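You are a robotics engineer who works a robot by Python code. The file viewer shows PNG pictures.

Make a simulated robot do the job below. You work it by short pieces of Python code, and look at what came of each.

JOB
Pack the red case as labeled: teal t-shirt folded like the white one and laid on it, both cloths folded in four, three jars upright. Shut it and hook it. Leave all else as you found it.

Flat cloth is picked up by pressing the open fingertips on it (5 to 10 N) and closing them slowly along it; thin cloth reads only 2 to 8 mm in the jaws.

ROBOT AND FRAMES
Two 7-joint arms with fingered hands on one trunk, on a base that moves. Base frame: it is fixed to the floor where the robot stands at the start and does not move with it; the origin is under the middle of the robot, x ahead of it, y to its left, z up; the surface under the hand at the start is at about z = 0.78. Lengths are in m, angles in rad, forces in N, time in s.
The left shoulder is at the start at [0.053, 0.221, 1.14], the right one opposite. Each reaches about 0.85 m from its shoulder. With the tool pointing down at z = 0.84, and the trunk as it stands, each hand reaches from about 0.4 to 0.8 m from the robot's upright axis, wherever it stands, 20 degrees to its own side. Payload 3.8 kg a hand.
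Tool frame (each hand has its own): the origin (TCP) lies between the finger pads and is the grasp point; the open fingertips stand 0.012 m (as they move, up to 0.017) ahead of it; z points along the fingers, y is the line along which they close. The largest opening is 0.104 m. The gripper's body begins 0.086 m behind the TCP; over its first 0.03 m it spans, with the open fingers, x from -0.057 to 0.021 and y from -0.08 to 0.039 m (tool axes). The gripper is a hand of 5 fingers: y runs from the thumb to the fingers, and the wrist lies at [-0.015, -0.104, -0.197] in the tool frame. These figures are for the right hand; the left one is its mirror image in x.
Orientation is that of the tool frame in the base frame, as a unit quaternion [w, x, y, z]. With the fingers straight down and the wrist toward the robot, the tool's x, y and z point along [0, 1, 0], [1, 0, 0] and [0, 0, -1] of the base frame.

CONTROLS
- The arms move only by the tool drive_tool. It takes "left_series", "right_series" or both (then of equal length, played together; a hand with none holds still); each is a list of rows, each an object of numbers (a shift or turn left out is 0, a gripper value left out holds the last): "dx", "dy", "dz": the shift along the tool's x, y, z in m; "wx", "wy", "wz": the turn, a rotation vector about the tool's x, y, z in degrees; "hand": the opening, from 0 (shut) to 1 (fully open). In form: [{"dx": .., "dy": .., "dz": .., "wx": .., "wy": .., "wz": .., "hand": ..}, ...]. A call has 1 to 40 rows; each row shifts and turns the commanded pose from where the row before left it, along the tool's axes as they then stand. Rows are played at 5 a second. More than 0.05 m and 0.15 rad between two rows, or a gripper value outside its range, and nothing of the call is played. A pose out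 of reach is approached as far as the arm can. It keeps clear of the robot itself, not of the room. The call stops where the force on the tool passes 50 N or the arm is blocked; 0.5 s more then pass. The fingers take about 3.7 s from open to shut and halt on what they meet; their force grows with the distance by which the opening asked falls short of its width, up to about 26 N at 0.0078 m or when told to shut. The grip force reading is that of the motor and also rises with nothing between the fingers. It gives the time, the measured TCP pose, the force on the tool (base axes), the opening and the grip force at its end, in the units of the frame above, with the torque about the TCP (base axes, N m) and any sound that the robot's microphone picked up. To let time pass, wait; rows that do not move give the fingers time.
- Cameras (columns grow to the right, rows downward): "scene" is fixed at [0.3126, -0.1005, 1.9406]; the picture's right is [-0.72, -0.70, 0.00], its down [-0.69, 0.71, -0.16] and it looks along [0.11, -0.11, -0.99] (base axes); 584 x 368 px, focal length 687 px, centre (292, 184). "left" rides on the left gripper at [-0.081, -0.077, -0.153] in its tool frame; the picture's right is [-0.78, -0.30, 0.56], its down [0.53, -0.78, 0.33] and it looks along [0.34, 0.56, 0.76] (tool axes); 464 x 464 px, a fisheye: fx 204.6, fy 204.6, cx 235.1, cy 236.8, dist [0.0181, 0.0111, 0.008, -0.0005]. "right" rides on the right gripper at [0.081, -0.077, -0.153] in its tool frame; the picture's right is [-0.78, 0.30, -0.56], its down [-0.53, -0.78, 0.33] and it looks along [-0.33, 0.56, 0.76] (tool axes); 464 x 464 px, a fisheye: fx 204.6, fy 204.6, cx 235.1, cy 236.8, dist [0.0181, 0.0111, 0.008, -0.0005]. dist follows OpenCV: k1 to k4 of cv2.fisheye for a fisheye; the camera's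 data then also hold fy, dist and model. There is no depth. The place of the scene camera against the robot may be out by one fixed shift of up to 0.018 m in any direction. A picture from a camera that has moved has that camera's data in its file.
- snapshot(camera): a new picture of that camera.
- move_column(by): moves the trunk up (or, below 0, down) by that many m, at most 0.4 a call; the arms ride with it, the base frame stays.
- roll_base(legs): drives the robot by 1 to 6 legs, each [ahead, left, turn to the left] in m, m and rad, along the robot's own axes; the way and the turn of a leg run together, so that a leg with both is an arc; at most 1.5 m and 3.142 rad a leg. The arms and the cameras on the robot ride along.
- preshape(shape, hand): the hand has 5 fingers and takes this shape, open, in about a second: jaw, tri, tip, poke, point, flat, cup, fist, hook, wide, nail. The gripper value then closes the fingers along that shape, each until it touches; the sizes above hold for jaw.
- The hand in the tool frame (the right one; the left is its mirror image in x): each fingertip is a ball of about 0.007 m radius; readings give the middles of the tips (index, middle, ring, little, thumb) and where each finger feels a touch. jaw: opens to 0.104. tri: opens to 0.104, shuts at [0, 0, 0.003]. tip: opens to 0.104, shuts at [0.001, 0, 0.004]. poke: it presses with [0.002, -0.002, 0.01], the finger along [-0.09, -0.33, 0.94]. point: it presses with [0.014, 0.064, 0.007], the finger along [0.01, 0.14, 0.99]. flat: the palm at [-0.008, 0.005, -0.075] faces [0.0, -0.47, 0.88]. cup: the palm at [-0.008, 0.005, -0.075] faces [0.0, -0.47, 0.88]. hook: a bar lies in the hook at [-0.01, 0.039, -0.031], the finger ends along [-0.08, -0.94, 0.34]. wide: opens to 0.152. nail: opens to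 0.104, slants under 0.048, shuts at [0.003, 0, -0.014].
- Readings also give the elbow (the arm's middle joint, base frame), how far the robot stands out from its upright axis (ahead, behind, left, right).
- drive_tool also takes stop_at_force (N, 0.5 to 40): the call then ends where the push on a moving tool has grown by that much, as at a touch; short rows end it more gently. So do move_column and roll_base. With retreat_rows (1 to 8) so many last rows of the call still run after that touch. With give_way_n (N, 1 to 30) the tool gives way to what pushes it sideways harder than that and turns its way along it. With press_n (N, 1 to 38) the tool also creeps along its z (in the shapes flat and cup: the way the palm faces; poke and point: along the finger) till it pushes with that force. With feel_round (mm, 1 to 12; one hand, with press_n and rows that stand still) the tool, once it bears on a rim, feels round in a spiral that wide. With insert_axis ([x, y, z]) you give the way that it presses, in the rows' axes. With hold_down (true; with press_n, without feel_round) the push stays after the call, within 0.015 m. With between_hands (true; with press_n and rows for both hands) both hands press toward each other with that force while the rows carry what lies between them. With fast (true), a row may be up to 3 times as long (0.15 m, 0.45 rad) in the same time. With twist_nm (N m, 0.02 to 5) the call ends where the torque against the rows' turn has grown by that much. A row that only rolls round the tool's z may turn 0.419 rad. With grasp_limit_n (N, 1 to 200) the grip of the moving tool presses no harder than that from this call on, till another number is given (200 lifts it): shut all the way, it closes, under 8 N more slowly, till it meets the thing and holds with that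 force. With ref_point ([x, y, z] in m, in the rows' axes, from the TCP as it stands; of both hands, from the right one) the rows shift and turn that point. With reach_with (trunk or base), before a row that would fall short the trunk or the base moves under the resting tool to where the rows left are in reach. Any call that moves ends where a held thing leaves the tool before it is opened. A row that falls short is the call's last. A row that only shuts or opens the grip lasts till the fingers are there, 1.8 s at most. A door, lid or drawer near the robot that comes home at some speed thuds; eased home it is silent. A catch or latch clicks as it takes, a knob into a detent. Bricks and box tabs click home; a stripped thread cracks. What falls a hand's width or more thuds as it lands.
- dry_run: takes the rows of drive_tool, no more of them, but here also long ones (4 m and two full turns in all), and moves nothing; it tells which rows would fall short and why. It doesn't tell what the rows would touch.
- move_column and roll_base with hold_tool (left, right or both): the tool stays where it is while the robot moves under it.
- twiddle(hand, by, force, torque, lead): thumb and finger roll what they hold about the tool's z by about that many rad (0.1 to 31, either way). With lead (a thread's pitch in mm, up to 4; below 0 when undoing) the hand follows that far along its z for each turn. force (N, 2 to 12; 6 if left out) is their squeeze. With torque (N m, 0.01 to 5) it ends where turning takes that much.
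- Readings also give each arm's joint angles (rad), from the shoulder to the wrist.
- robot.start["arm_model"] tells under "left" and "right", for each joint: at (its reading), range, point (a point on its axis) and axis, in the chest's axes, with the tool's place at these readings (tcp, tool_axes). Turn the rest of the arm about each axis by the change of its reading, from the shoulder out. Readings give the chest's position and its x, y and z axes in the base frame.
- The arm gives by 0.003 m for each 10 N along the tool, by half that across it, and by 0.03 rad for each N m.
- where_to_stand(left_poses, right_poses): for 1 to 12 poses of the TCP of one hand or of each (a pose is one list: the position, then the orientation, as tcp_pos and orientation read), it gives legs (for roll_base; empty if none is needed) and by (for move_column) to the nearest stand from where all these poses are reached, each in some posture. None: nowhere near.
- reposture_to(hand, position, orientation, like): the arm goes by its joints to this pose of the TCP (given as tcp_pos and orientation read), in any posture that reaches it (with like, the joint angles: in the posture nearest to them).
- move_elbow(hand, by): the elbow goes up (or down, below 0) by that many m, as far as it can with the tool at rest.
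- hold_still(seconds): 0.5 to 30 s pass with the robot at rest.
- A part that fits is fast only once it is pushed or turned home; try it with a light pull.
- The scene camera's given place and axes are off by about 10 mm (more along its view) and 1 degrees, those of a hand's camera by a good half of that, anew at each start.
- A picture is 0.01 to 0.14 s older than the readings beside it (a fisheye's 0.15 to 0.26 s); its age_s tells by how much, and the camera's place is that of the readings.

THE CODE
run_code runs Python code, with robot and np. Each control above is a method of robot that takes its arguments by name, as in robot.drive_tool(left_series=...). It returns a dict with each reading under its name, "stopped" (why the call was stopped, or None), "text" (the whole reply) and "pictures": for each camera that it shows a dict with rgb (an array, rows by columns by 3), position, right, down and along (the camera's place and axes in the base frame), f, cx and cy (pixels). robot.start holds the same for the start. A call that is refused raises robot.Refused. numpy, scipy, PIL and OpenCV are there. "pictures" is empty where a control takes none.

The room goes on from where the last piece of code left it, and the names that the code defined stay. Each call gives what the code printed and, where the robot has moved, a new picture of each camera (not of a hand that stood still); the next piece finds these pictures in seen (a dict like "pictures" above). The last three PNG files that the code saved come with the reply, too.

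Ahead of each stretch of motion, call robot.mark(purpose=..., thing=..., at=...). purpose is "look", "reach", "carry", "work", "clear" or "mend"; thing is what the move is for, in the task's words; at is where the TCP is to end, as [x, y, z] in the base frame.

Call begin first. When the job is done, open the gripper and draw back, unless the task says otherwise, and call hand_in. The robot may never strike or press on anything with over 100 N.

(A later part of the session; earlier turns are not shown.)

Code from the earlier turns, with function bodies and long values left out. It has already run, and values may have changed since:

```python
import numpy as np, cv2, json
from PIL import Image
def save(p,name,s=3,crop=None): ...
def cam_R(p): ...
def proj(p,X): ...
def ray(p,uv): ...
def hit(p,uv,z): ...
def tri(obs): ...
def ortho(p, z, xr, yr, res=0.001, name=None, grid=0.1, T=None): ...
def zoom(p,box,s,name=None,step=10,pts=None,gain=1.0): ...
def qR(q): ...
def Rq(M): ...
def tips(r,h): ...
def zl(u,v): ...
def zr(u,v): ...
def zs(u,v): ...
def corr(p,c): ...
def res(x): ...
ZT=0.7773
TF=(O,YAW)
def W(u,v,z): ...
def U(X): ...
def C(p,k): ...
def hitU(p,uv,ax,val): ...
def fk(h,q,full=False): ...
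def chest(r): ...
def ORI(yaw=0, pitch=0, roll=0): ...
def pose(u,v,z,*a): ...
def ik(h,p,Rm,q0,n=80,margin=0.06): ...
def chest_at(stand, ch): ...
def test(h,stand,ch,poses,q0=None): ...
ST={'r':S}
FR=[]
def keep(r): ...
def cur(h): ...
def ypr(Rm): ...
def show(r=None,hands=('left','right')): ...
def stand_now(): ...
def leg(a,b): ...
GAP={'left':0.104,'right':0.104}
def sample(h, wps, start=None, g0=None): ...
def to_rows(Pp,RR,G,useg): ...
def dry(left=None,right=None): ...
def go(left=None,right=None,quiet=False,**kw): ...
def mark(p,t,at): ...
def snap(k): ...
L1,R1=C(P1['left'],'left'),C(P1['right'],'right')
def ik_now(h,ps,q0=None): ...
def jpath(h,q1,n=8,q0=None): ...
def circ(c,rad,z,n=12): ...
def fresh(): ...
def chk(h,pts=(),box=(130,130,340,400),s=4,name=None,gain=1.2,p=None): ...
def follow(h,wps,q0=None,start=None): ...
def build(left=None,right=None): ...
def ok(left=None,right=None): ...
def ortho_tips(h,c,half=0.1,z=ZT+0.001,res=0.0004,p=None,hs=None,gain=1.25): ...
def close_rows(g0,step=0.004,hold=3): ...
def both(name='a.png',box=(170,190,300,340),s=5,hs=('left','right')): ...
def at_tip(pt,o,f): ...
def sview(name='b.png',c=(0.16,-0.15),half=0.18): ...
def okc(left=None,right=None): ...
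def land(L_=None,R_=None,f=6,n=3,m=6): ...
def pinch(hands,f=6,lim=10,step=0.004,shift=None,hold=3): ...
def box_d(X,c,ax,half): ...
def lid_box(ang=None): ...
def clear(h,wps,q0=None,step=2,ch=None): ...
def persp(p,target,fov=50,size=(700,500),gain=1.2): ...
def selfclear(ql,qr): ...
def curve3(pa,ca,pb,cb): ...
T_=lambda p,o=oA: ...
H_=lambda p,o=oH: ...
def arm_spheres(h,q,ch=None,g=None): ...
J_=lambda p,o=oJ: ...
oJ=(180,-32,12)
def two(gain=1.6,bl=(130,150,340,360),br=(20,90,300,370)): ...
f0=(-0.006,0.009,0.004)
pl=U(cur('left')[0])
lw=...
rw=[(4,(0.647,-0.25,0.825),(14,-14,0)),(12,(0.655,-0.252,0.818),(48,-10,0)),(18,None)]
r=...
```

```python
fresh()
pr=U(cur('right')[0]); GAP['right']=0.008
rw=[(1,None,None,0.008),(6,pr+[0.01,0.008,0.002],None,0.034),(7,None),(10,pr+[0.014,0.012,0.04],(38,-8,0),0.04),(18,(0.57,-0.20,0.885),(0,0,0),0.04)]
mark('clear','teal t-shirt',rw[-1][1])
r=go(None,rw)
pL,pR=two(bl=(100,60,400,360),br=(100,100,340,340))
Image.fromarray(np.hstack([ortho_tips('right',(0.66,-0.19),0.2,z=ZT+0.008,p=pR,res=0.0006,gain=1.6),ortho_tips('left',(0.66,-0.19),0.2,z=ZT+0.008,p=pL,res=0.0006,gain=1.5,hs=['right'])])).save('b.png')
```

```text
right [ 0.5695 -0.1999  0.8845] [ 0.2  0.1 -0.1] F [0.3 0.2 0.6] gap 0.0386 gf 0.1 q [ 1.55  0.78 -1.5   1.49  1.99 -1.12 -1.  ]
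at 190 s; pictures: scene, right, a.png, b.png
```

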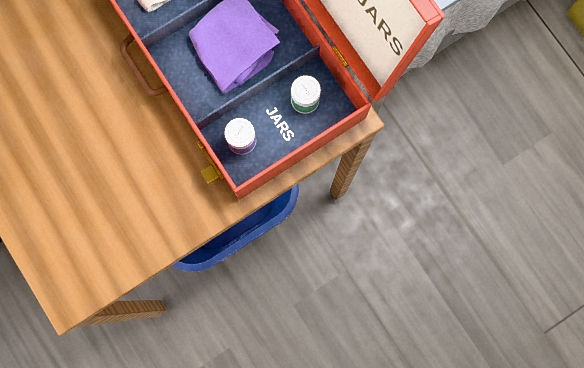

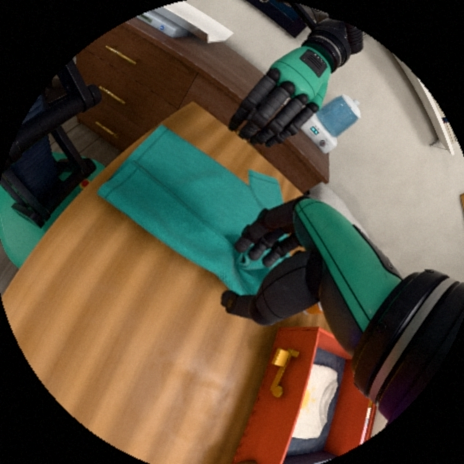

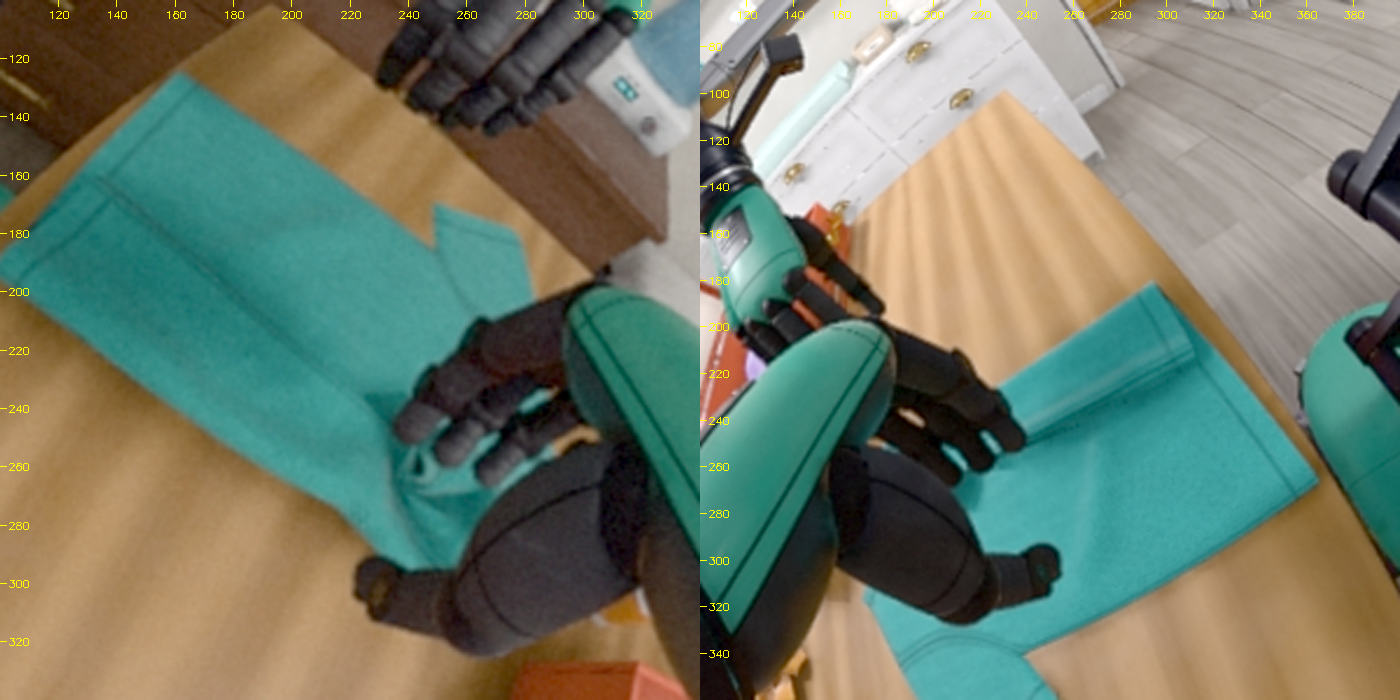

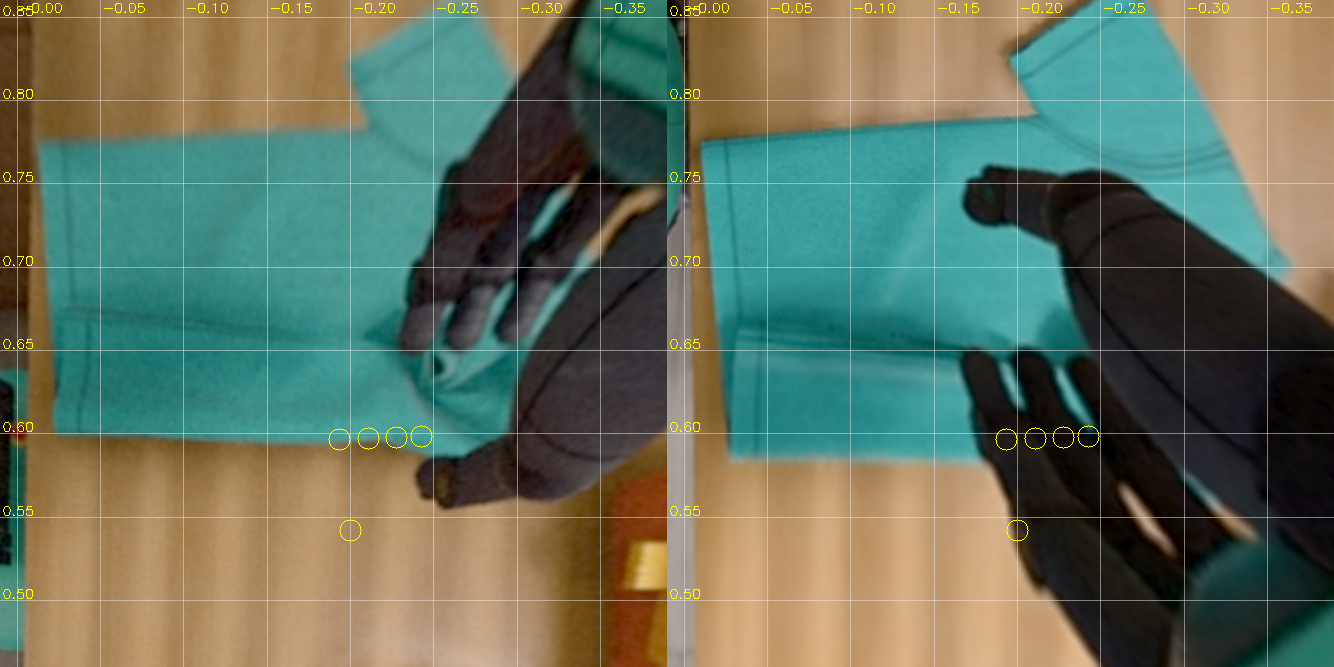

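```python
fresh()
lw=[(9,(0.815,-0.238,0.82),(183,0,0),0.04)]
rw=[(9,(0.60,-0.09,0.875),(0,0,0),0.05)]
mark('reach','teal t-shirt',(0.815,-0.238,0.79))
r=go(lw,rw)
pL,pR=two(bl=(120,100,340,320),br=(180,180,400,400))
Image.fromarray(np.hstack([ortho_tips('right',(0.70,-0.19),0.2,z=ZT+0.008,p=pR,res=0.0006,gain=1.6),ortho_tips('left',(0.70,-0.19),0.2,z=ZT+0.004,p=pL,res=0.0006,gain=1.5)])).save('b.png')
```

```text
left [ 0.8153 -0.2381  0.8204] [-176.8    0.4    0.1] F [ 0.   0.3 -0.6] gap 0.0398 gf 0.0 q [ 1.34  0.7  -1.33  1.26  1.88 -1.14 -1.13]
right [ 0.6001 -0.0908  0.8745] [-0.2  0.3 -0.1] F [0.1 0.3 0.4] gap 0.0487 gf 0.1 q [ 1.56  0.97 -1.59  1.98  1.83 -0.93 -0.71]
at 192 s; pictures: scene, right, left, a.png, b.png
```

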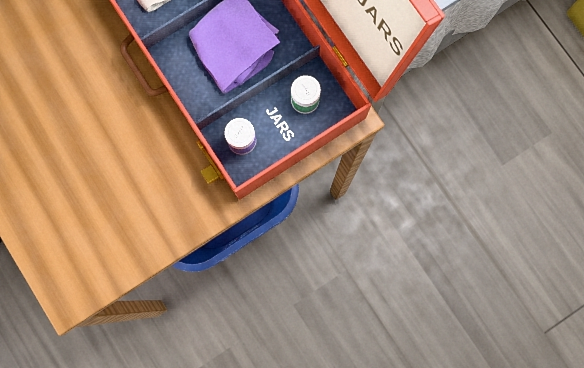

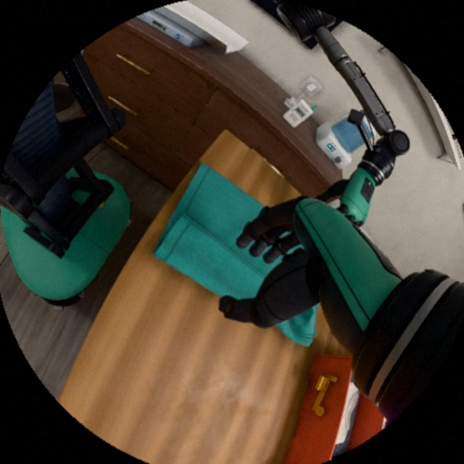

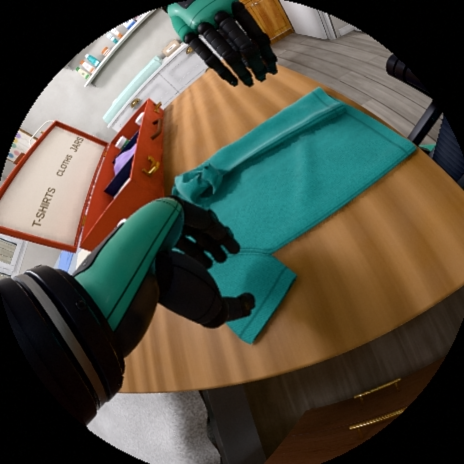

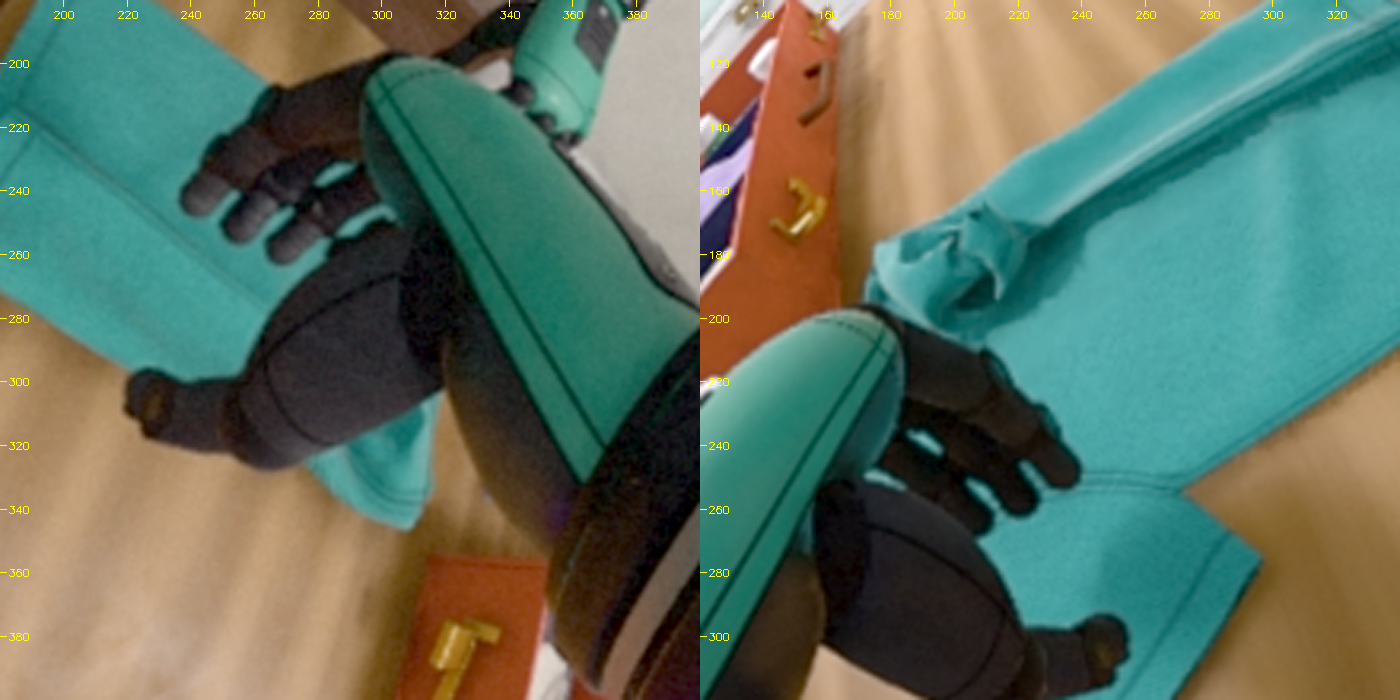

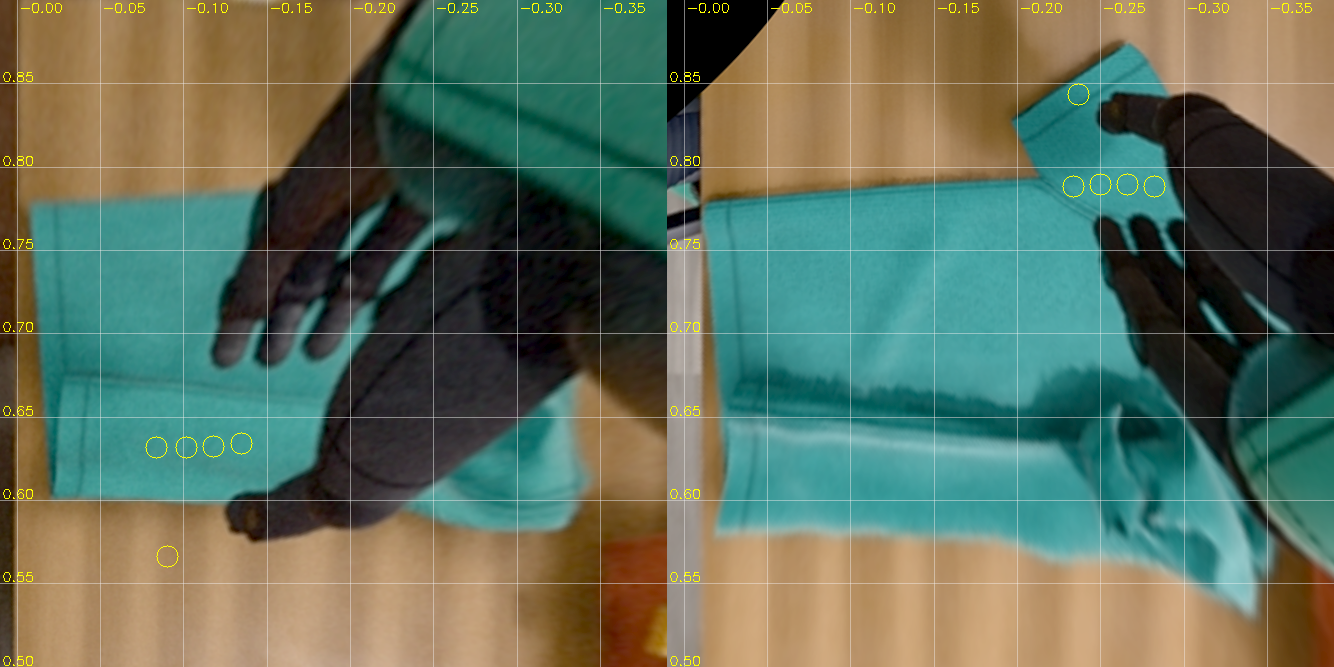

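```python
fresh()
rw=[(10,(0.635,-0.315,0.865),(0,0,0),0.045)]
if okc(None,rw):
    mark('mend','teal t-shirt',(0.635,-0.28,0.81))
    r=go(None,rw)
    pR=snap('right'); pL=snap('left')
    Image.fromarray(np.hstack([zoom(pR,(130,160,270,300),5,None,10,None,1.6),zoom(pL,(150,130,250,230),7,None,10,None,1.3)])).save('a.png')
    Image.fromarray(ortho_tips('right',(0.65,-0.26),0.1,z=ZT+0.02,p=pR,res=0.00025,gain=1.6)).save('b.png')
```

```text
right [ 0.6359 -0.3144  0.864 ] [-0.  -0.2  0.3] F [0.1 0.6 0.3] gap 0.0454 gf 0.1 q [ 1.56  0.11 -1.43  0.46  2.02 -1.3  -1.35]
at 195 s; pictures: scene, right, a.png, b.png
```

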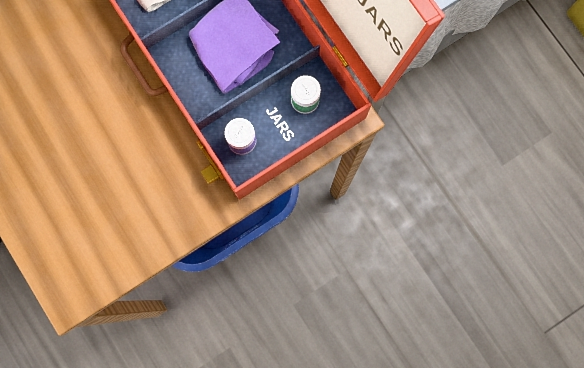

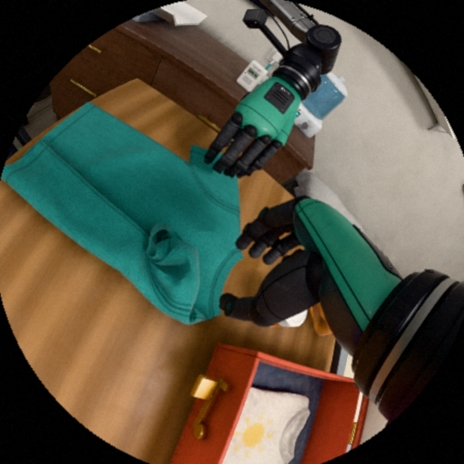

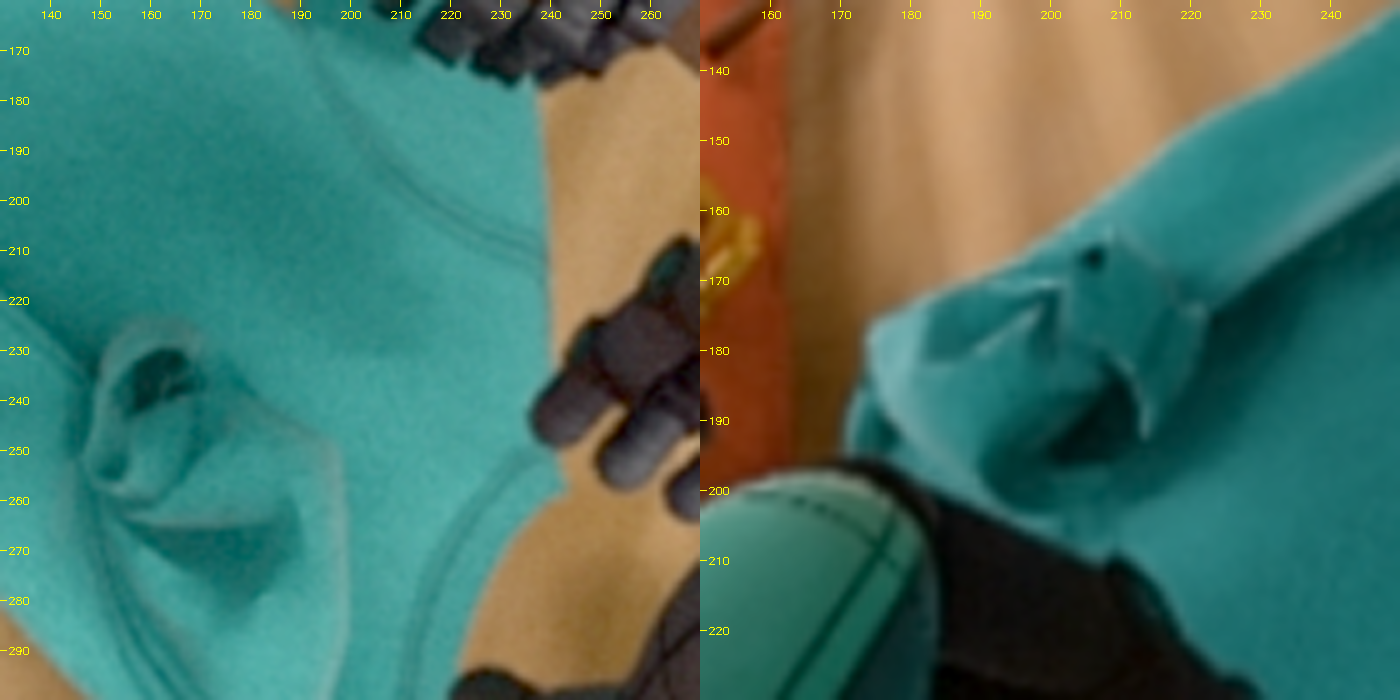

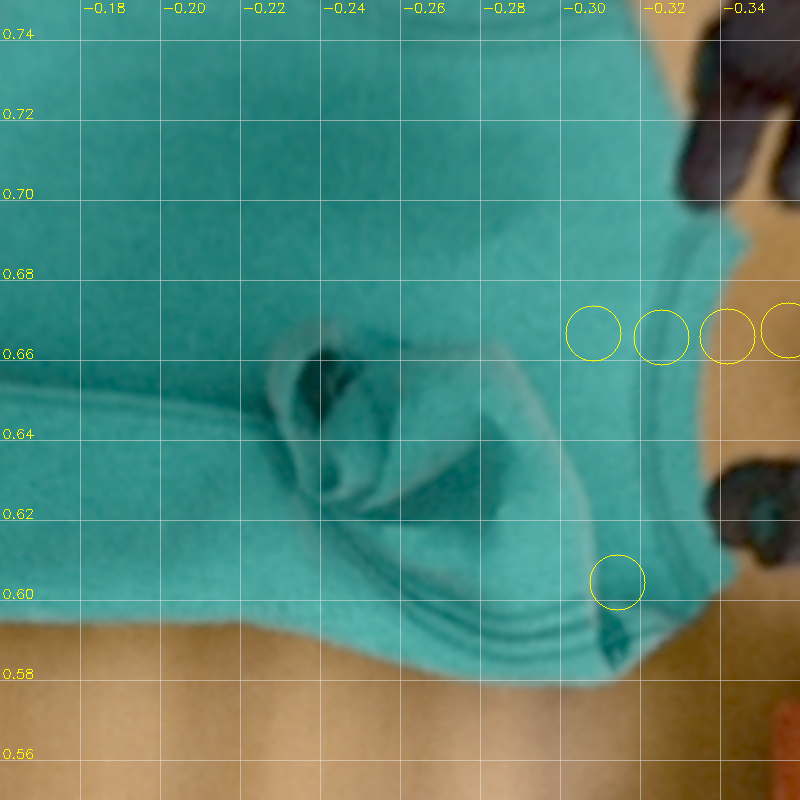

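```python
fresh()
pR=snap('right'); pL=snap('left')
tl=tips(ST['r'],'left'); tr=tips(ST['r'],'right')
Image.fromarray(np.hstack([zoom(pR,(140,270,230,340),8,None,10,None,1.6)[:560],zoom(pL,(160,150,230,220),8,None,10,None,1.3)])).save('a.png')
Image.fromarray(np.hstack([zoom(pR,(170,110,270,210),6,None,10,proj(pR,tl),1.8),zoom(pL,(90,100,190,200),6,None,10,proj(pL,tr),1.8)])).save('b.png')
for a in[(188,324),(192,316)]:
    X,e=tri([(pR,a),(pL,(174,177))]); print(U(X),e)
```

```text
[ 0.5803 -0.313   0.8049] [[3.4, 0.4], [1.7, -1.1]]
[ 0.5888 -0.3102  0.8098] [[1.8, 0.2], [0.9, -0.6]]
at 195 s; pictures: a.png, b.png
```

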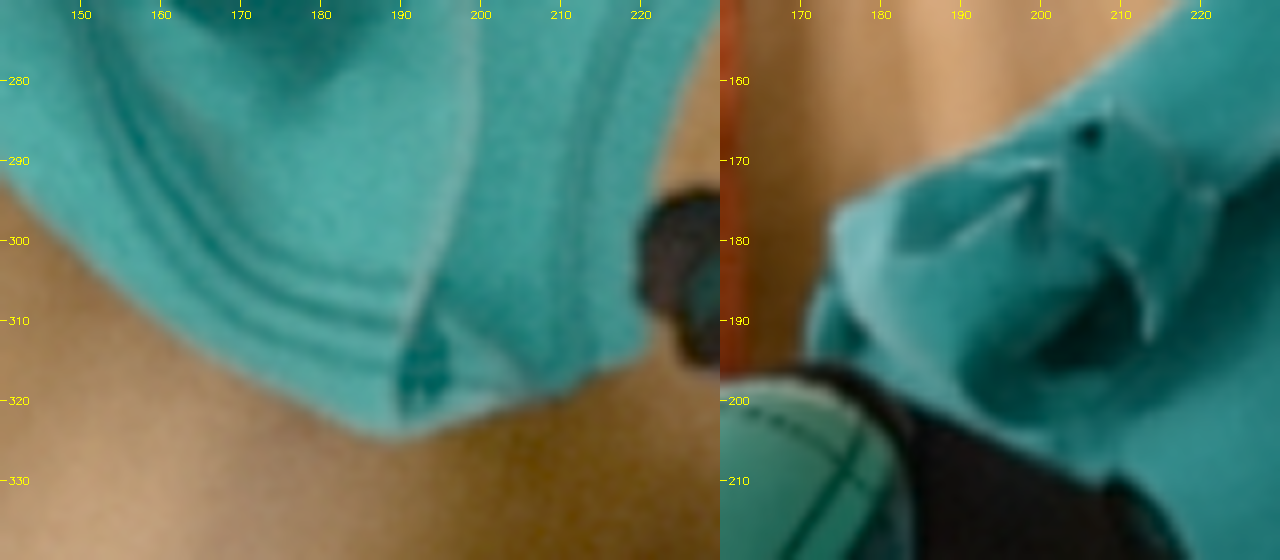

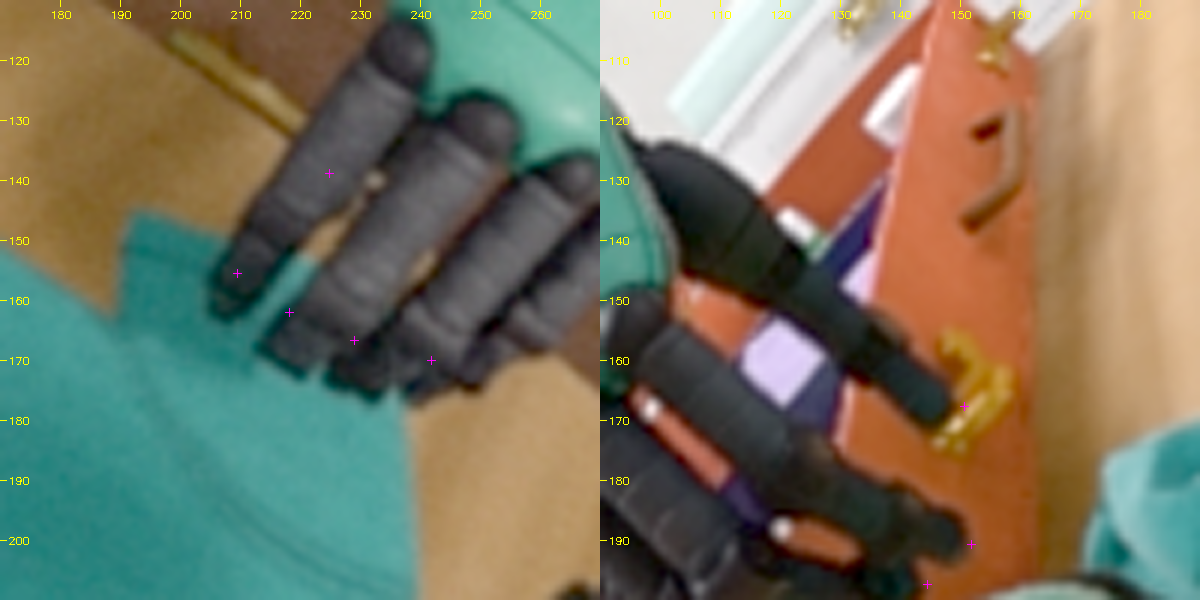

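```python
fT=(0,-0.032,0.003); oT=(0,25,0)
K_=lambda p,o=oT: at_tip(p,o,fT)
rw=[(5,K_((0.603,-0.255,0.825)),oT,0.05),(8,K_((0.607,-0.253,0.796)),None),(14,K_((0.665,-0.255,0.795)),None),(18,K_((0.705,-0.258,0.791)),None),(21,K_((0.712,-0.255,0.83)),None),(27,(0.68,-0.30,0.875),(0,5,0))]
lw=[(7,(0.875,-0.238,0.84),None),(27,None)]
A=follow('left',lw);B=follow('right',rw)
print([selfclear(a[0],b[0])[0] for a,b in zip(A[1::3],B[1::3])])
if okc(lw,rw):
    mark('work','teal t-shirt',rw[3][1])
    r=go(lw,rw)
    pR=snap('right'); pL=snap('left')
    Image.fromarray(np.hstack([zoom(pR,(100,180,260,340),4.4,None,10,None,1.6),zoom(pL,(150,110,270,230),704/120,None,10,None,1.3)])).save('a.png')
    Image.fromarray(ortho_tips('right',(0.68,-0.2),0.2,z=ZT+0.01,p=pR,res=0.0005,gain=1.6)).save('b.png')
```

```text
[np.float64(0.072), np.float64(0.114), np.float64(0.14), np.float64(0.126), np.float64(0.092), np.float64(0.059), np.float64(0.038), np.float64(0.035), np.float64(0.069)]
left [ 0.8747 -0.2379  0.8396] [-176.8    0.1   -0.2] F [ 0.3  0.2 -0.4] gap 0.0398 gf 0.0 q [ 1.34  0.8  -1.27  1.24  1.92 -1.24 -1.21]
right [ 0.6796 -0.2996  0.8755] [ 0.4  5.3 -0. ] F [0.4 0.5 0.2] gap 0.0487 gf 0.0 q [ 1.54  0.17 -1.44  0.66  2.08 -1.2  -1.26]
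at 201 s; pictures: scene, right, left, a.png, b.png
```

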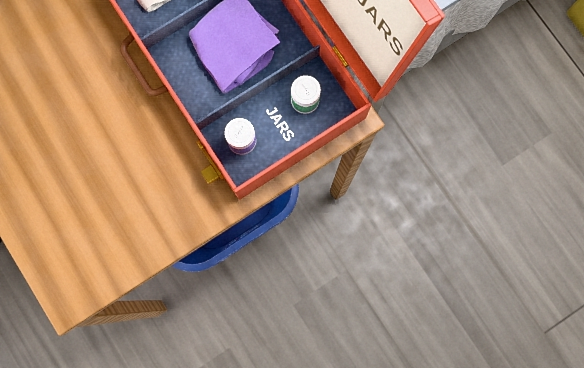

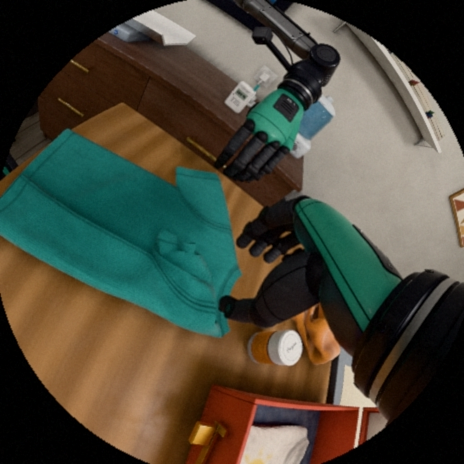

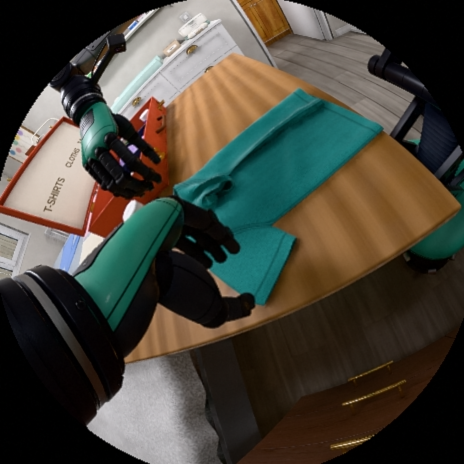

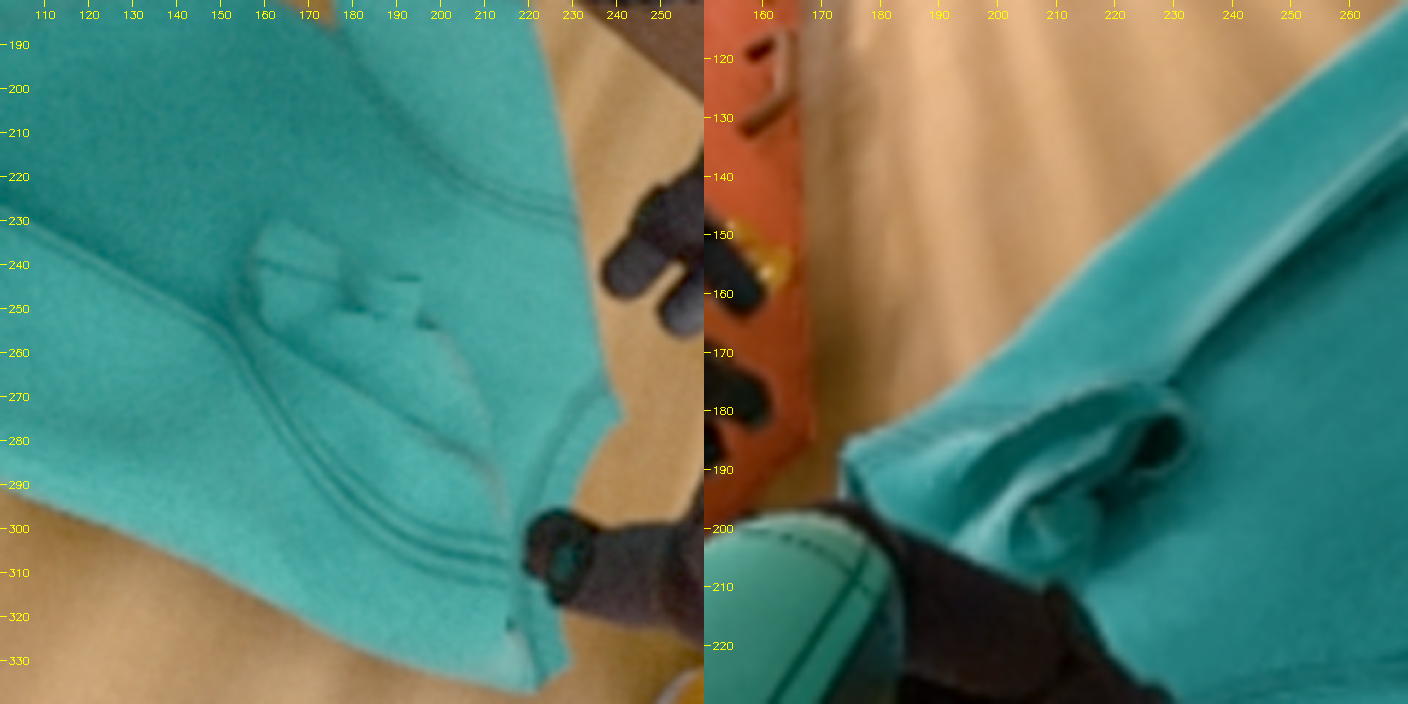

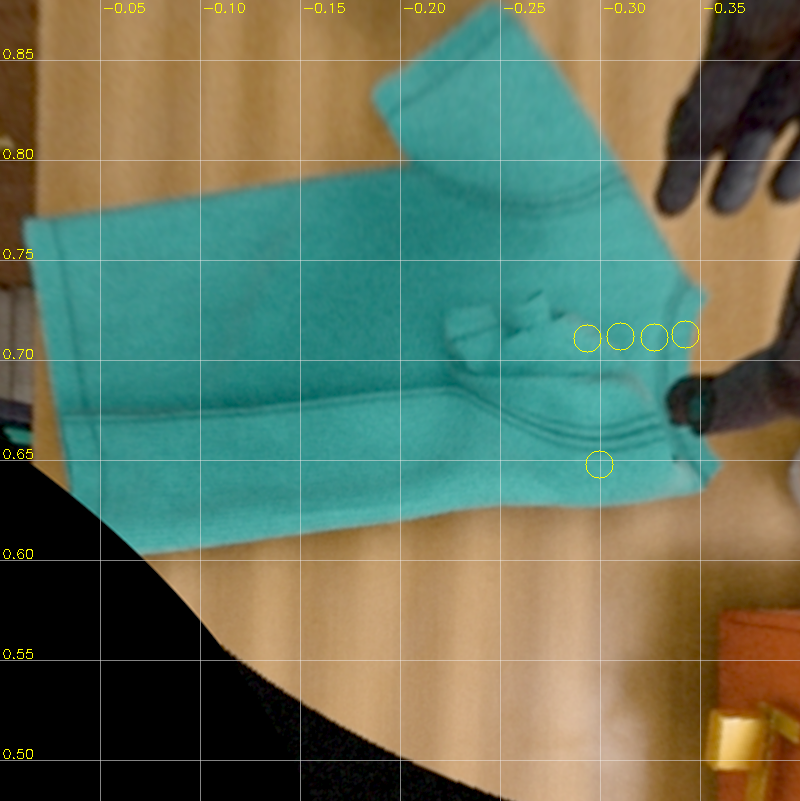

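```python
fresh()
pR=snap('right'); pL=snap('left')
Image.fromarray(np.hstack([ortho_tips('right',(0.70,-0.19),0.2,z=ZT-0.002,p=pR,res=0.0006,gain=1.6),ortho_tips('left',(0.70,-0.19),0.2,z=ZT+0.004,p=pL,res=0.0006,gain=1.5)])).save('a.png')
ims=[]
for p in(L1,R1,C(FR[[i for i,f in enumerate(FR) if f[0]=='right'][2]][1],'right')):
    ims.append(ortho(p,0.799,(0.35,0.58),(-0.62,-0.38),0.0005,None,0.02,TF))
Image.fromarray(np.hstack(ims)).save('b.png')
```

```text
at 201 s; pictures: a.png, b.png
```

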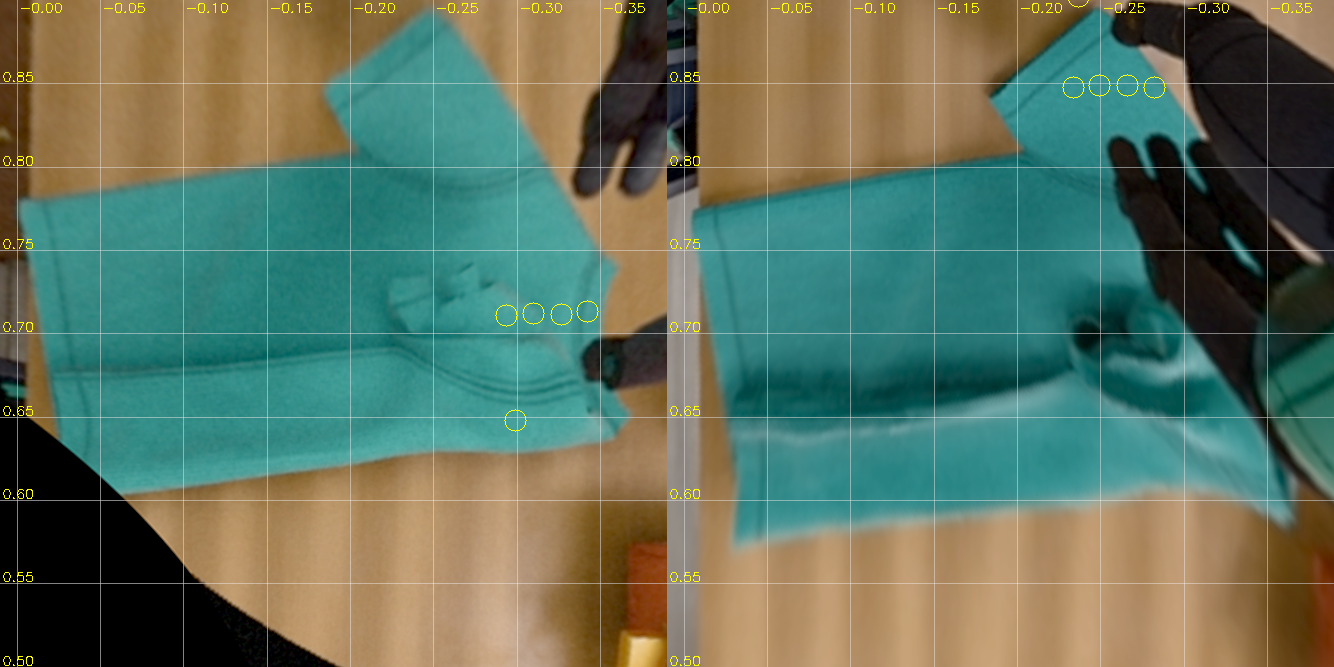

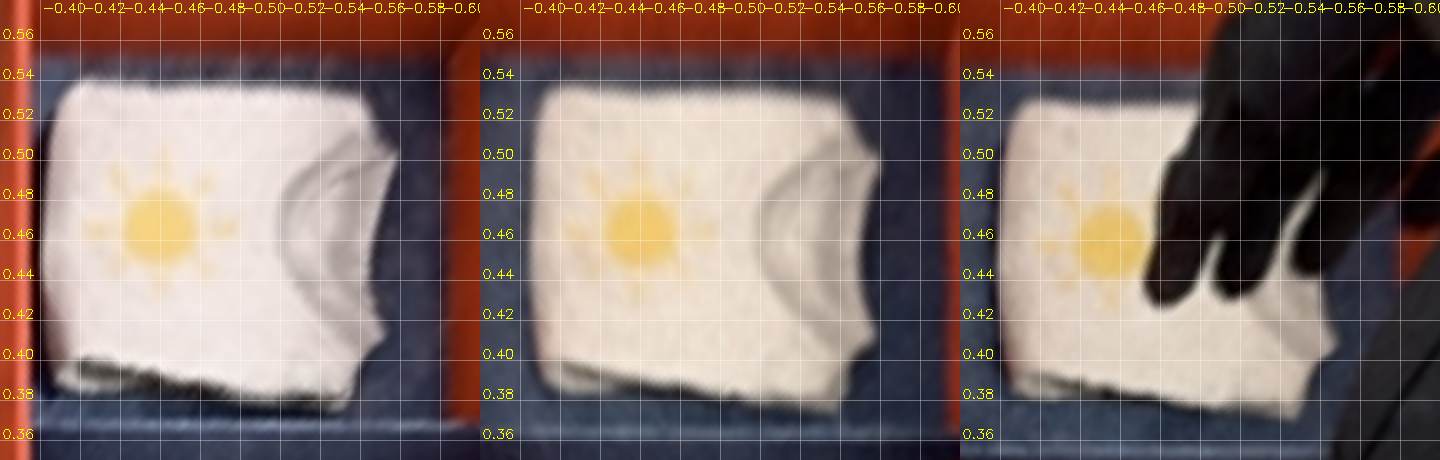

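```python
oS=(8,-5,0)
rw=[(7,(0.686,-0.175,0.82),oS,0.024),(10,(0.686,-0.175,0.795),None)]
mark('work','teal t-shirt',(0.67,-0.175,0.79))
r=go(None,rw,quiet=True)
r=go(None,[(4,None,None)],press_n=3)
p=U(cur('right')[0])
r=go(None,[(8,p+[-0.017,-0.002,0],None,0.058),(9,None)],press_n=2.5)
p=U(cur('right')[0])
lw=[(3,None),(10,(0.833,-0.225,0.812),(195,0,0),0.036)]
rw=[(3,p+[0,0,0.035],None),(10,(0.66,-0.11,0.865),(8,0,0),0.05)]
mark('reach','teal t-shirt',(0.833,-0.225,0.79))
r=go(lw,rw)
pR=snap('right'); pL=snap('left')
Image.fromarray(np.hstack([ortho_tips('right',(0.70,-0.19),0.2,z=ZT-0.002,p=pR,res=0.0006,gain=1.6),ortho_tips('left',(0.72,-0.19),0.2,z=ZT+0.002,p=pL,res=0.0006,gain=1.5)])).save('a.png')
```

```text
right [ 0.6858 -0.1753  0.7897] [ 8.  -5.1  0.1] F [0.4 0.7 0.9] gap 0.0246 gf 0.1 q [ 1.49  0.43 -1.66  1.35  1.86 -0.98 -0.96]
right [ 0.6696 -0.1774  0.7906] [ 8.  -4.9 -0.1] F [1.  0.3 2.6] gap 0.054 gf 6.1 q [ 1.48  0.47 -1.65  1.36  1.87 -0.99 -0.98]
STOPPED: stopped in row 3 (right hand): the held thing left the tool; the commanded pose is now the measured one
left [ 0.8751 -0.2378  0.8402] [-176.8    0.1   -0.2] F [ 0.2  0.2 -0.6] gap 0.0398 gf 0.0 q [ 1.34  0.8  -1.27  1.24  1.92 -1.24 -1.22]
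right [ 0.6693 -0.1773  0.8222] [ 7.9 -5.1  0. ] F [ 0.4  0.4 -0.1] gap 0.0563 gf 0.1 q [ 1.53  0.49 -1.62  1.41  1.87 -1.03 -0.94]
  | stopped in row 3 (right hand): the held thing left the tool; the commanded pose is now the measured one
at 208 s; pictures: scene, right, a.png
```

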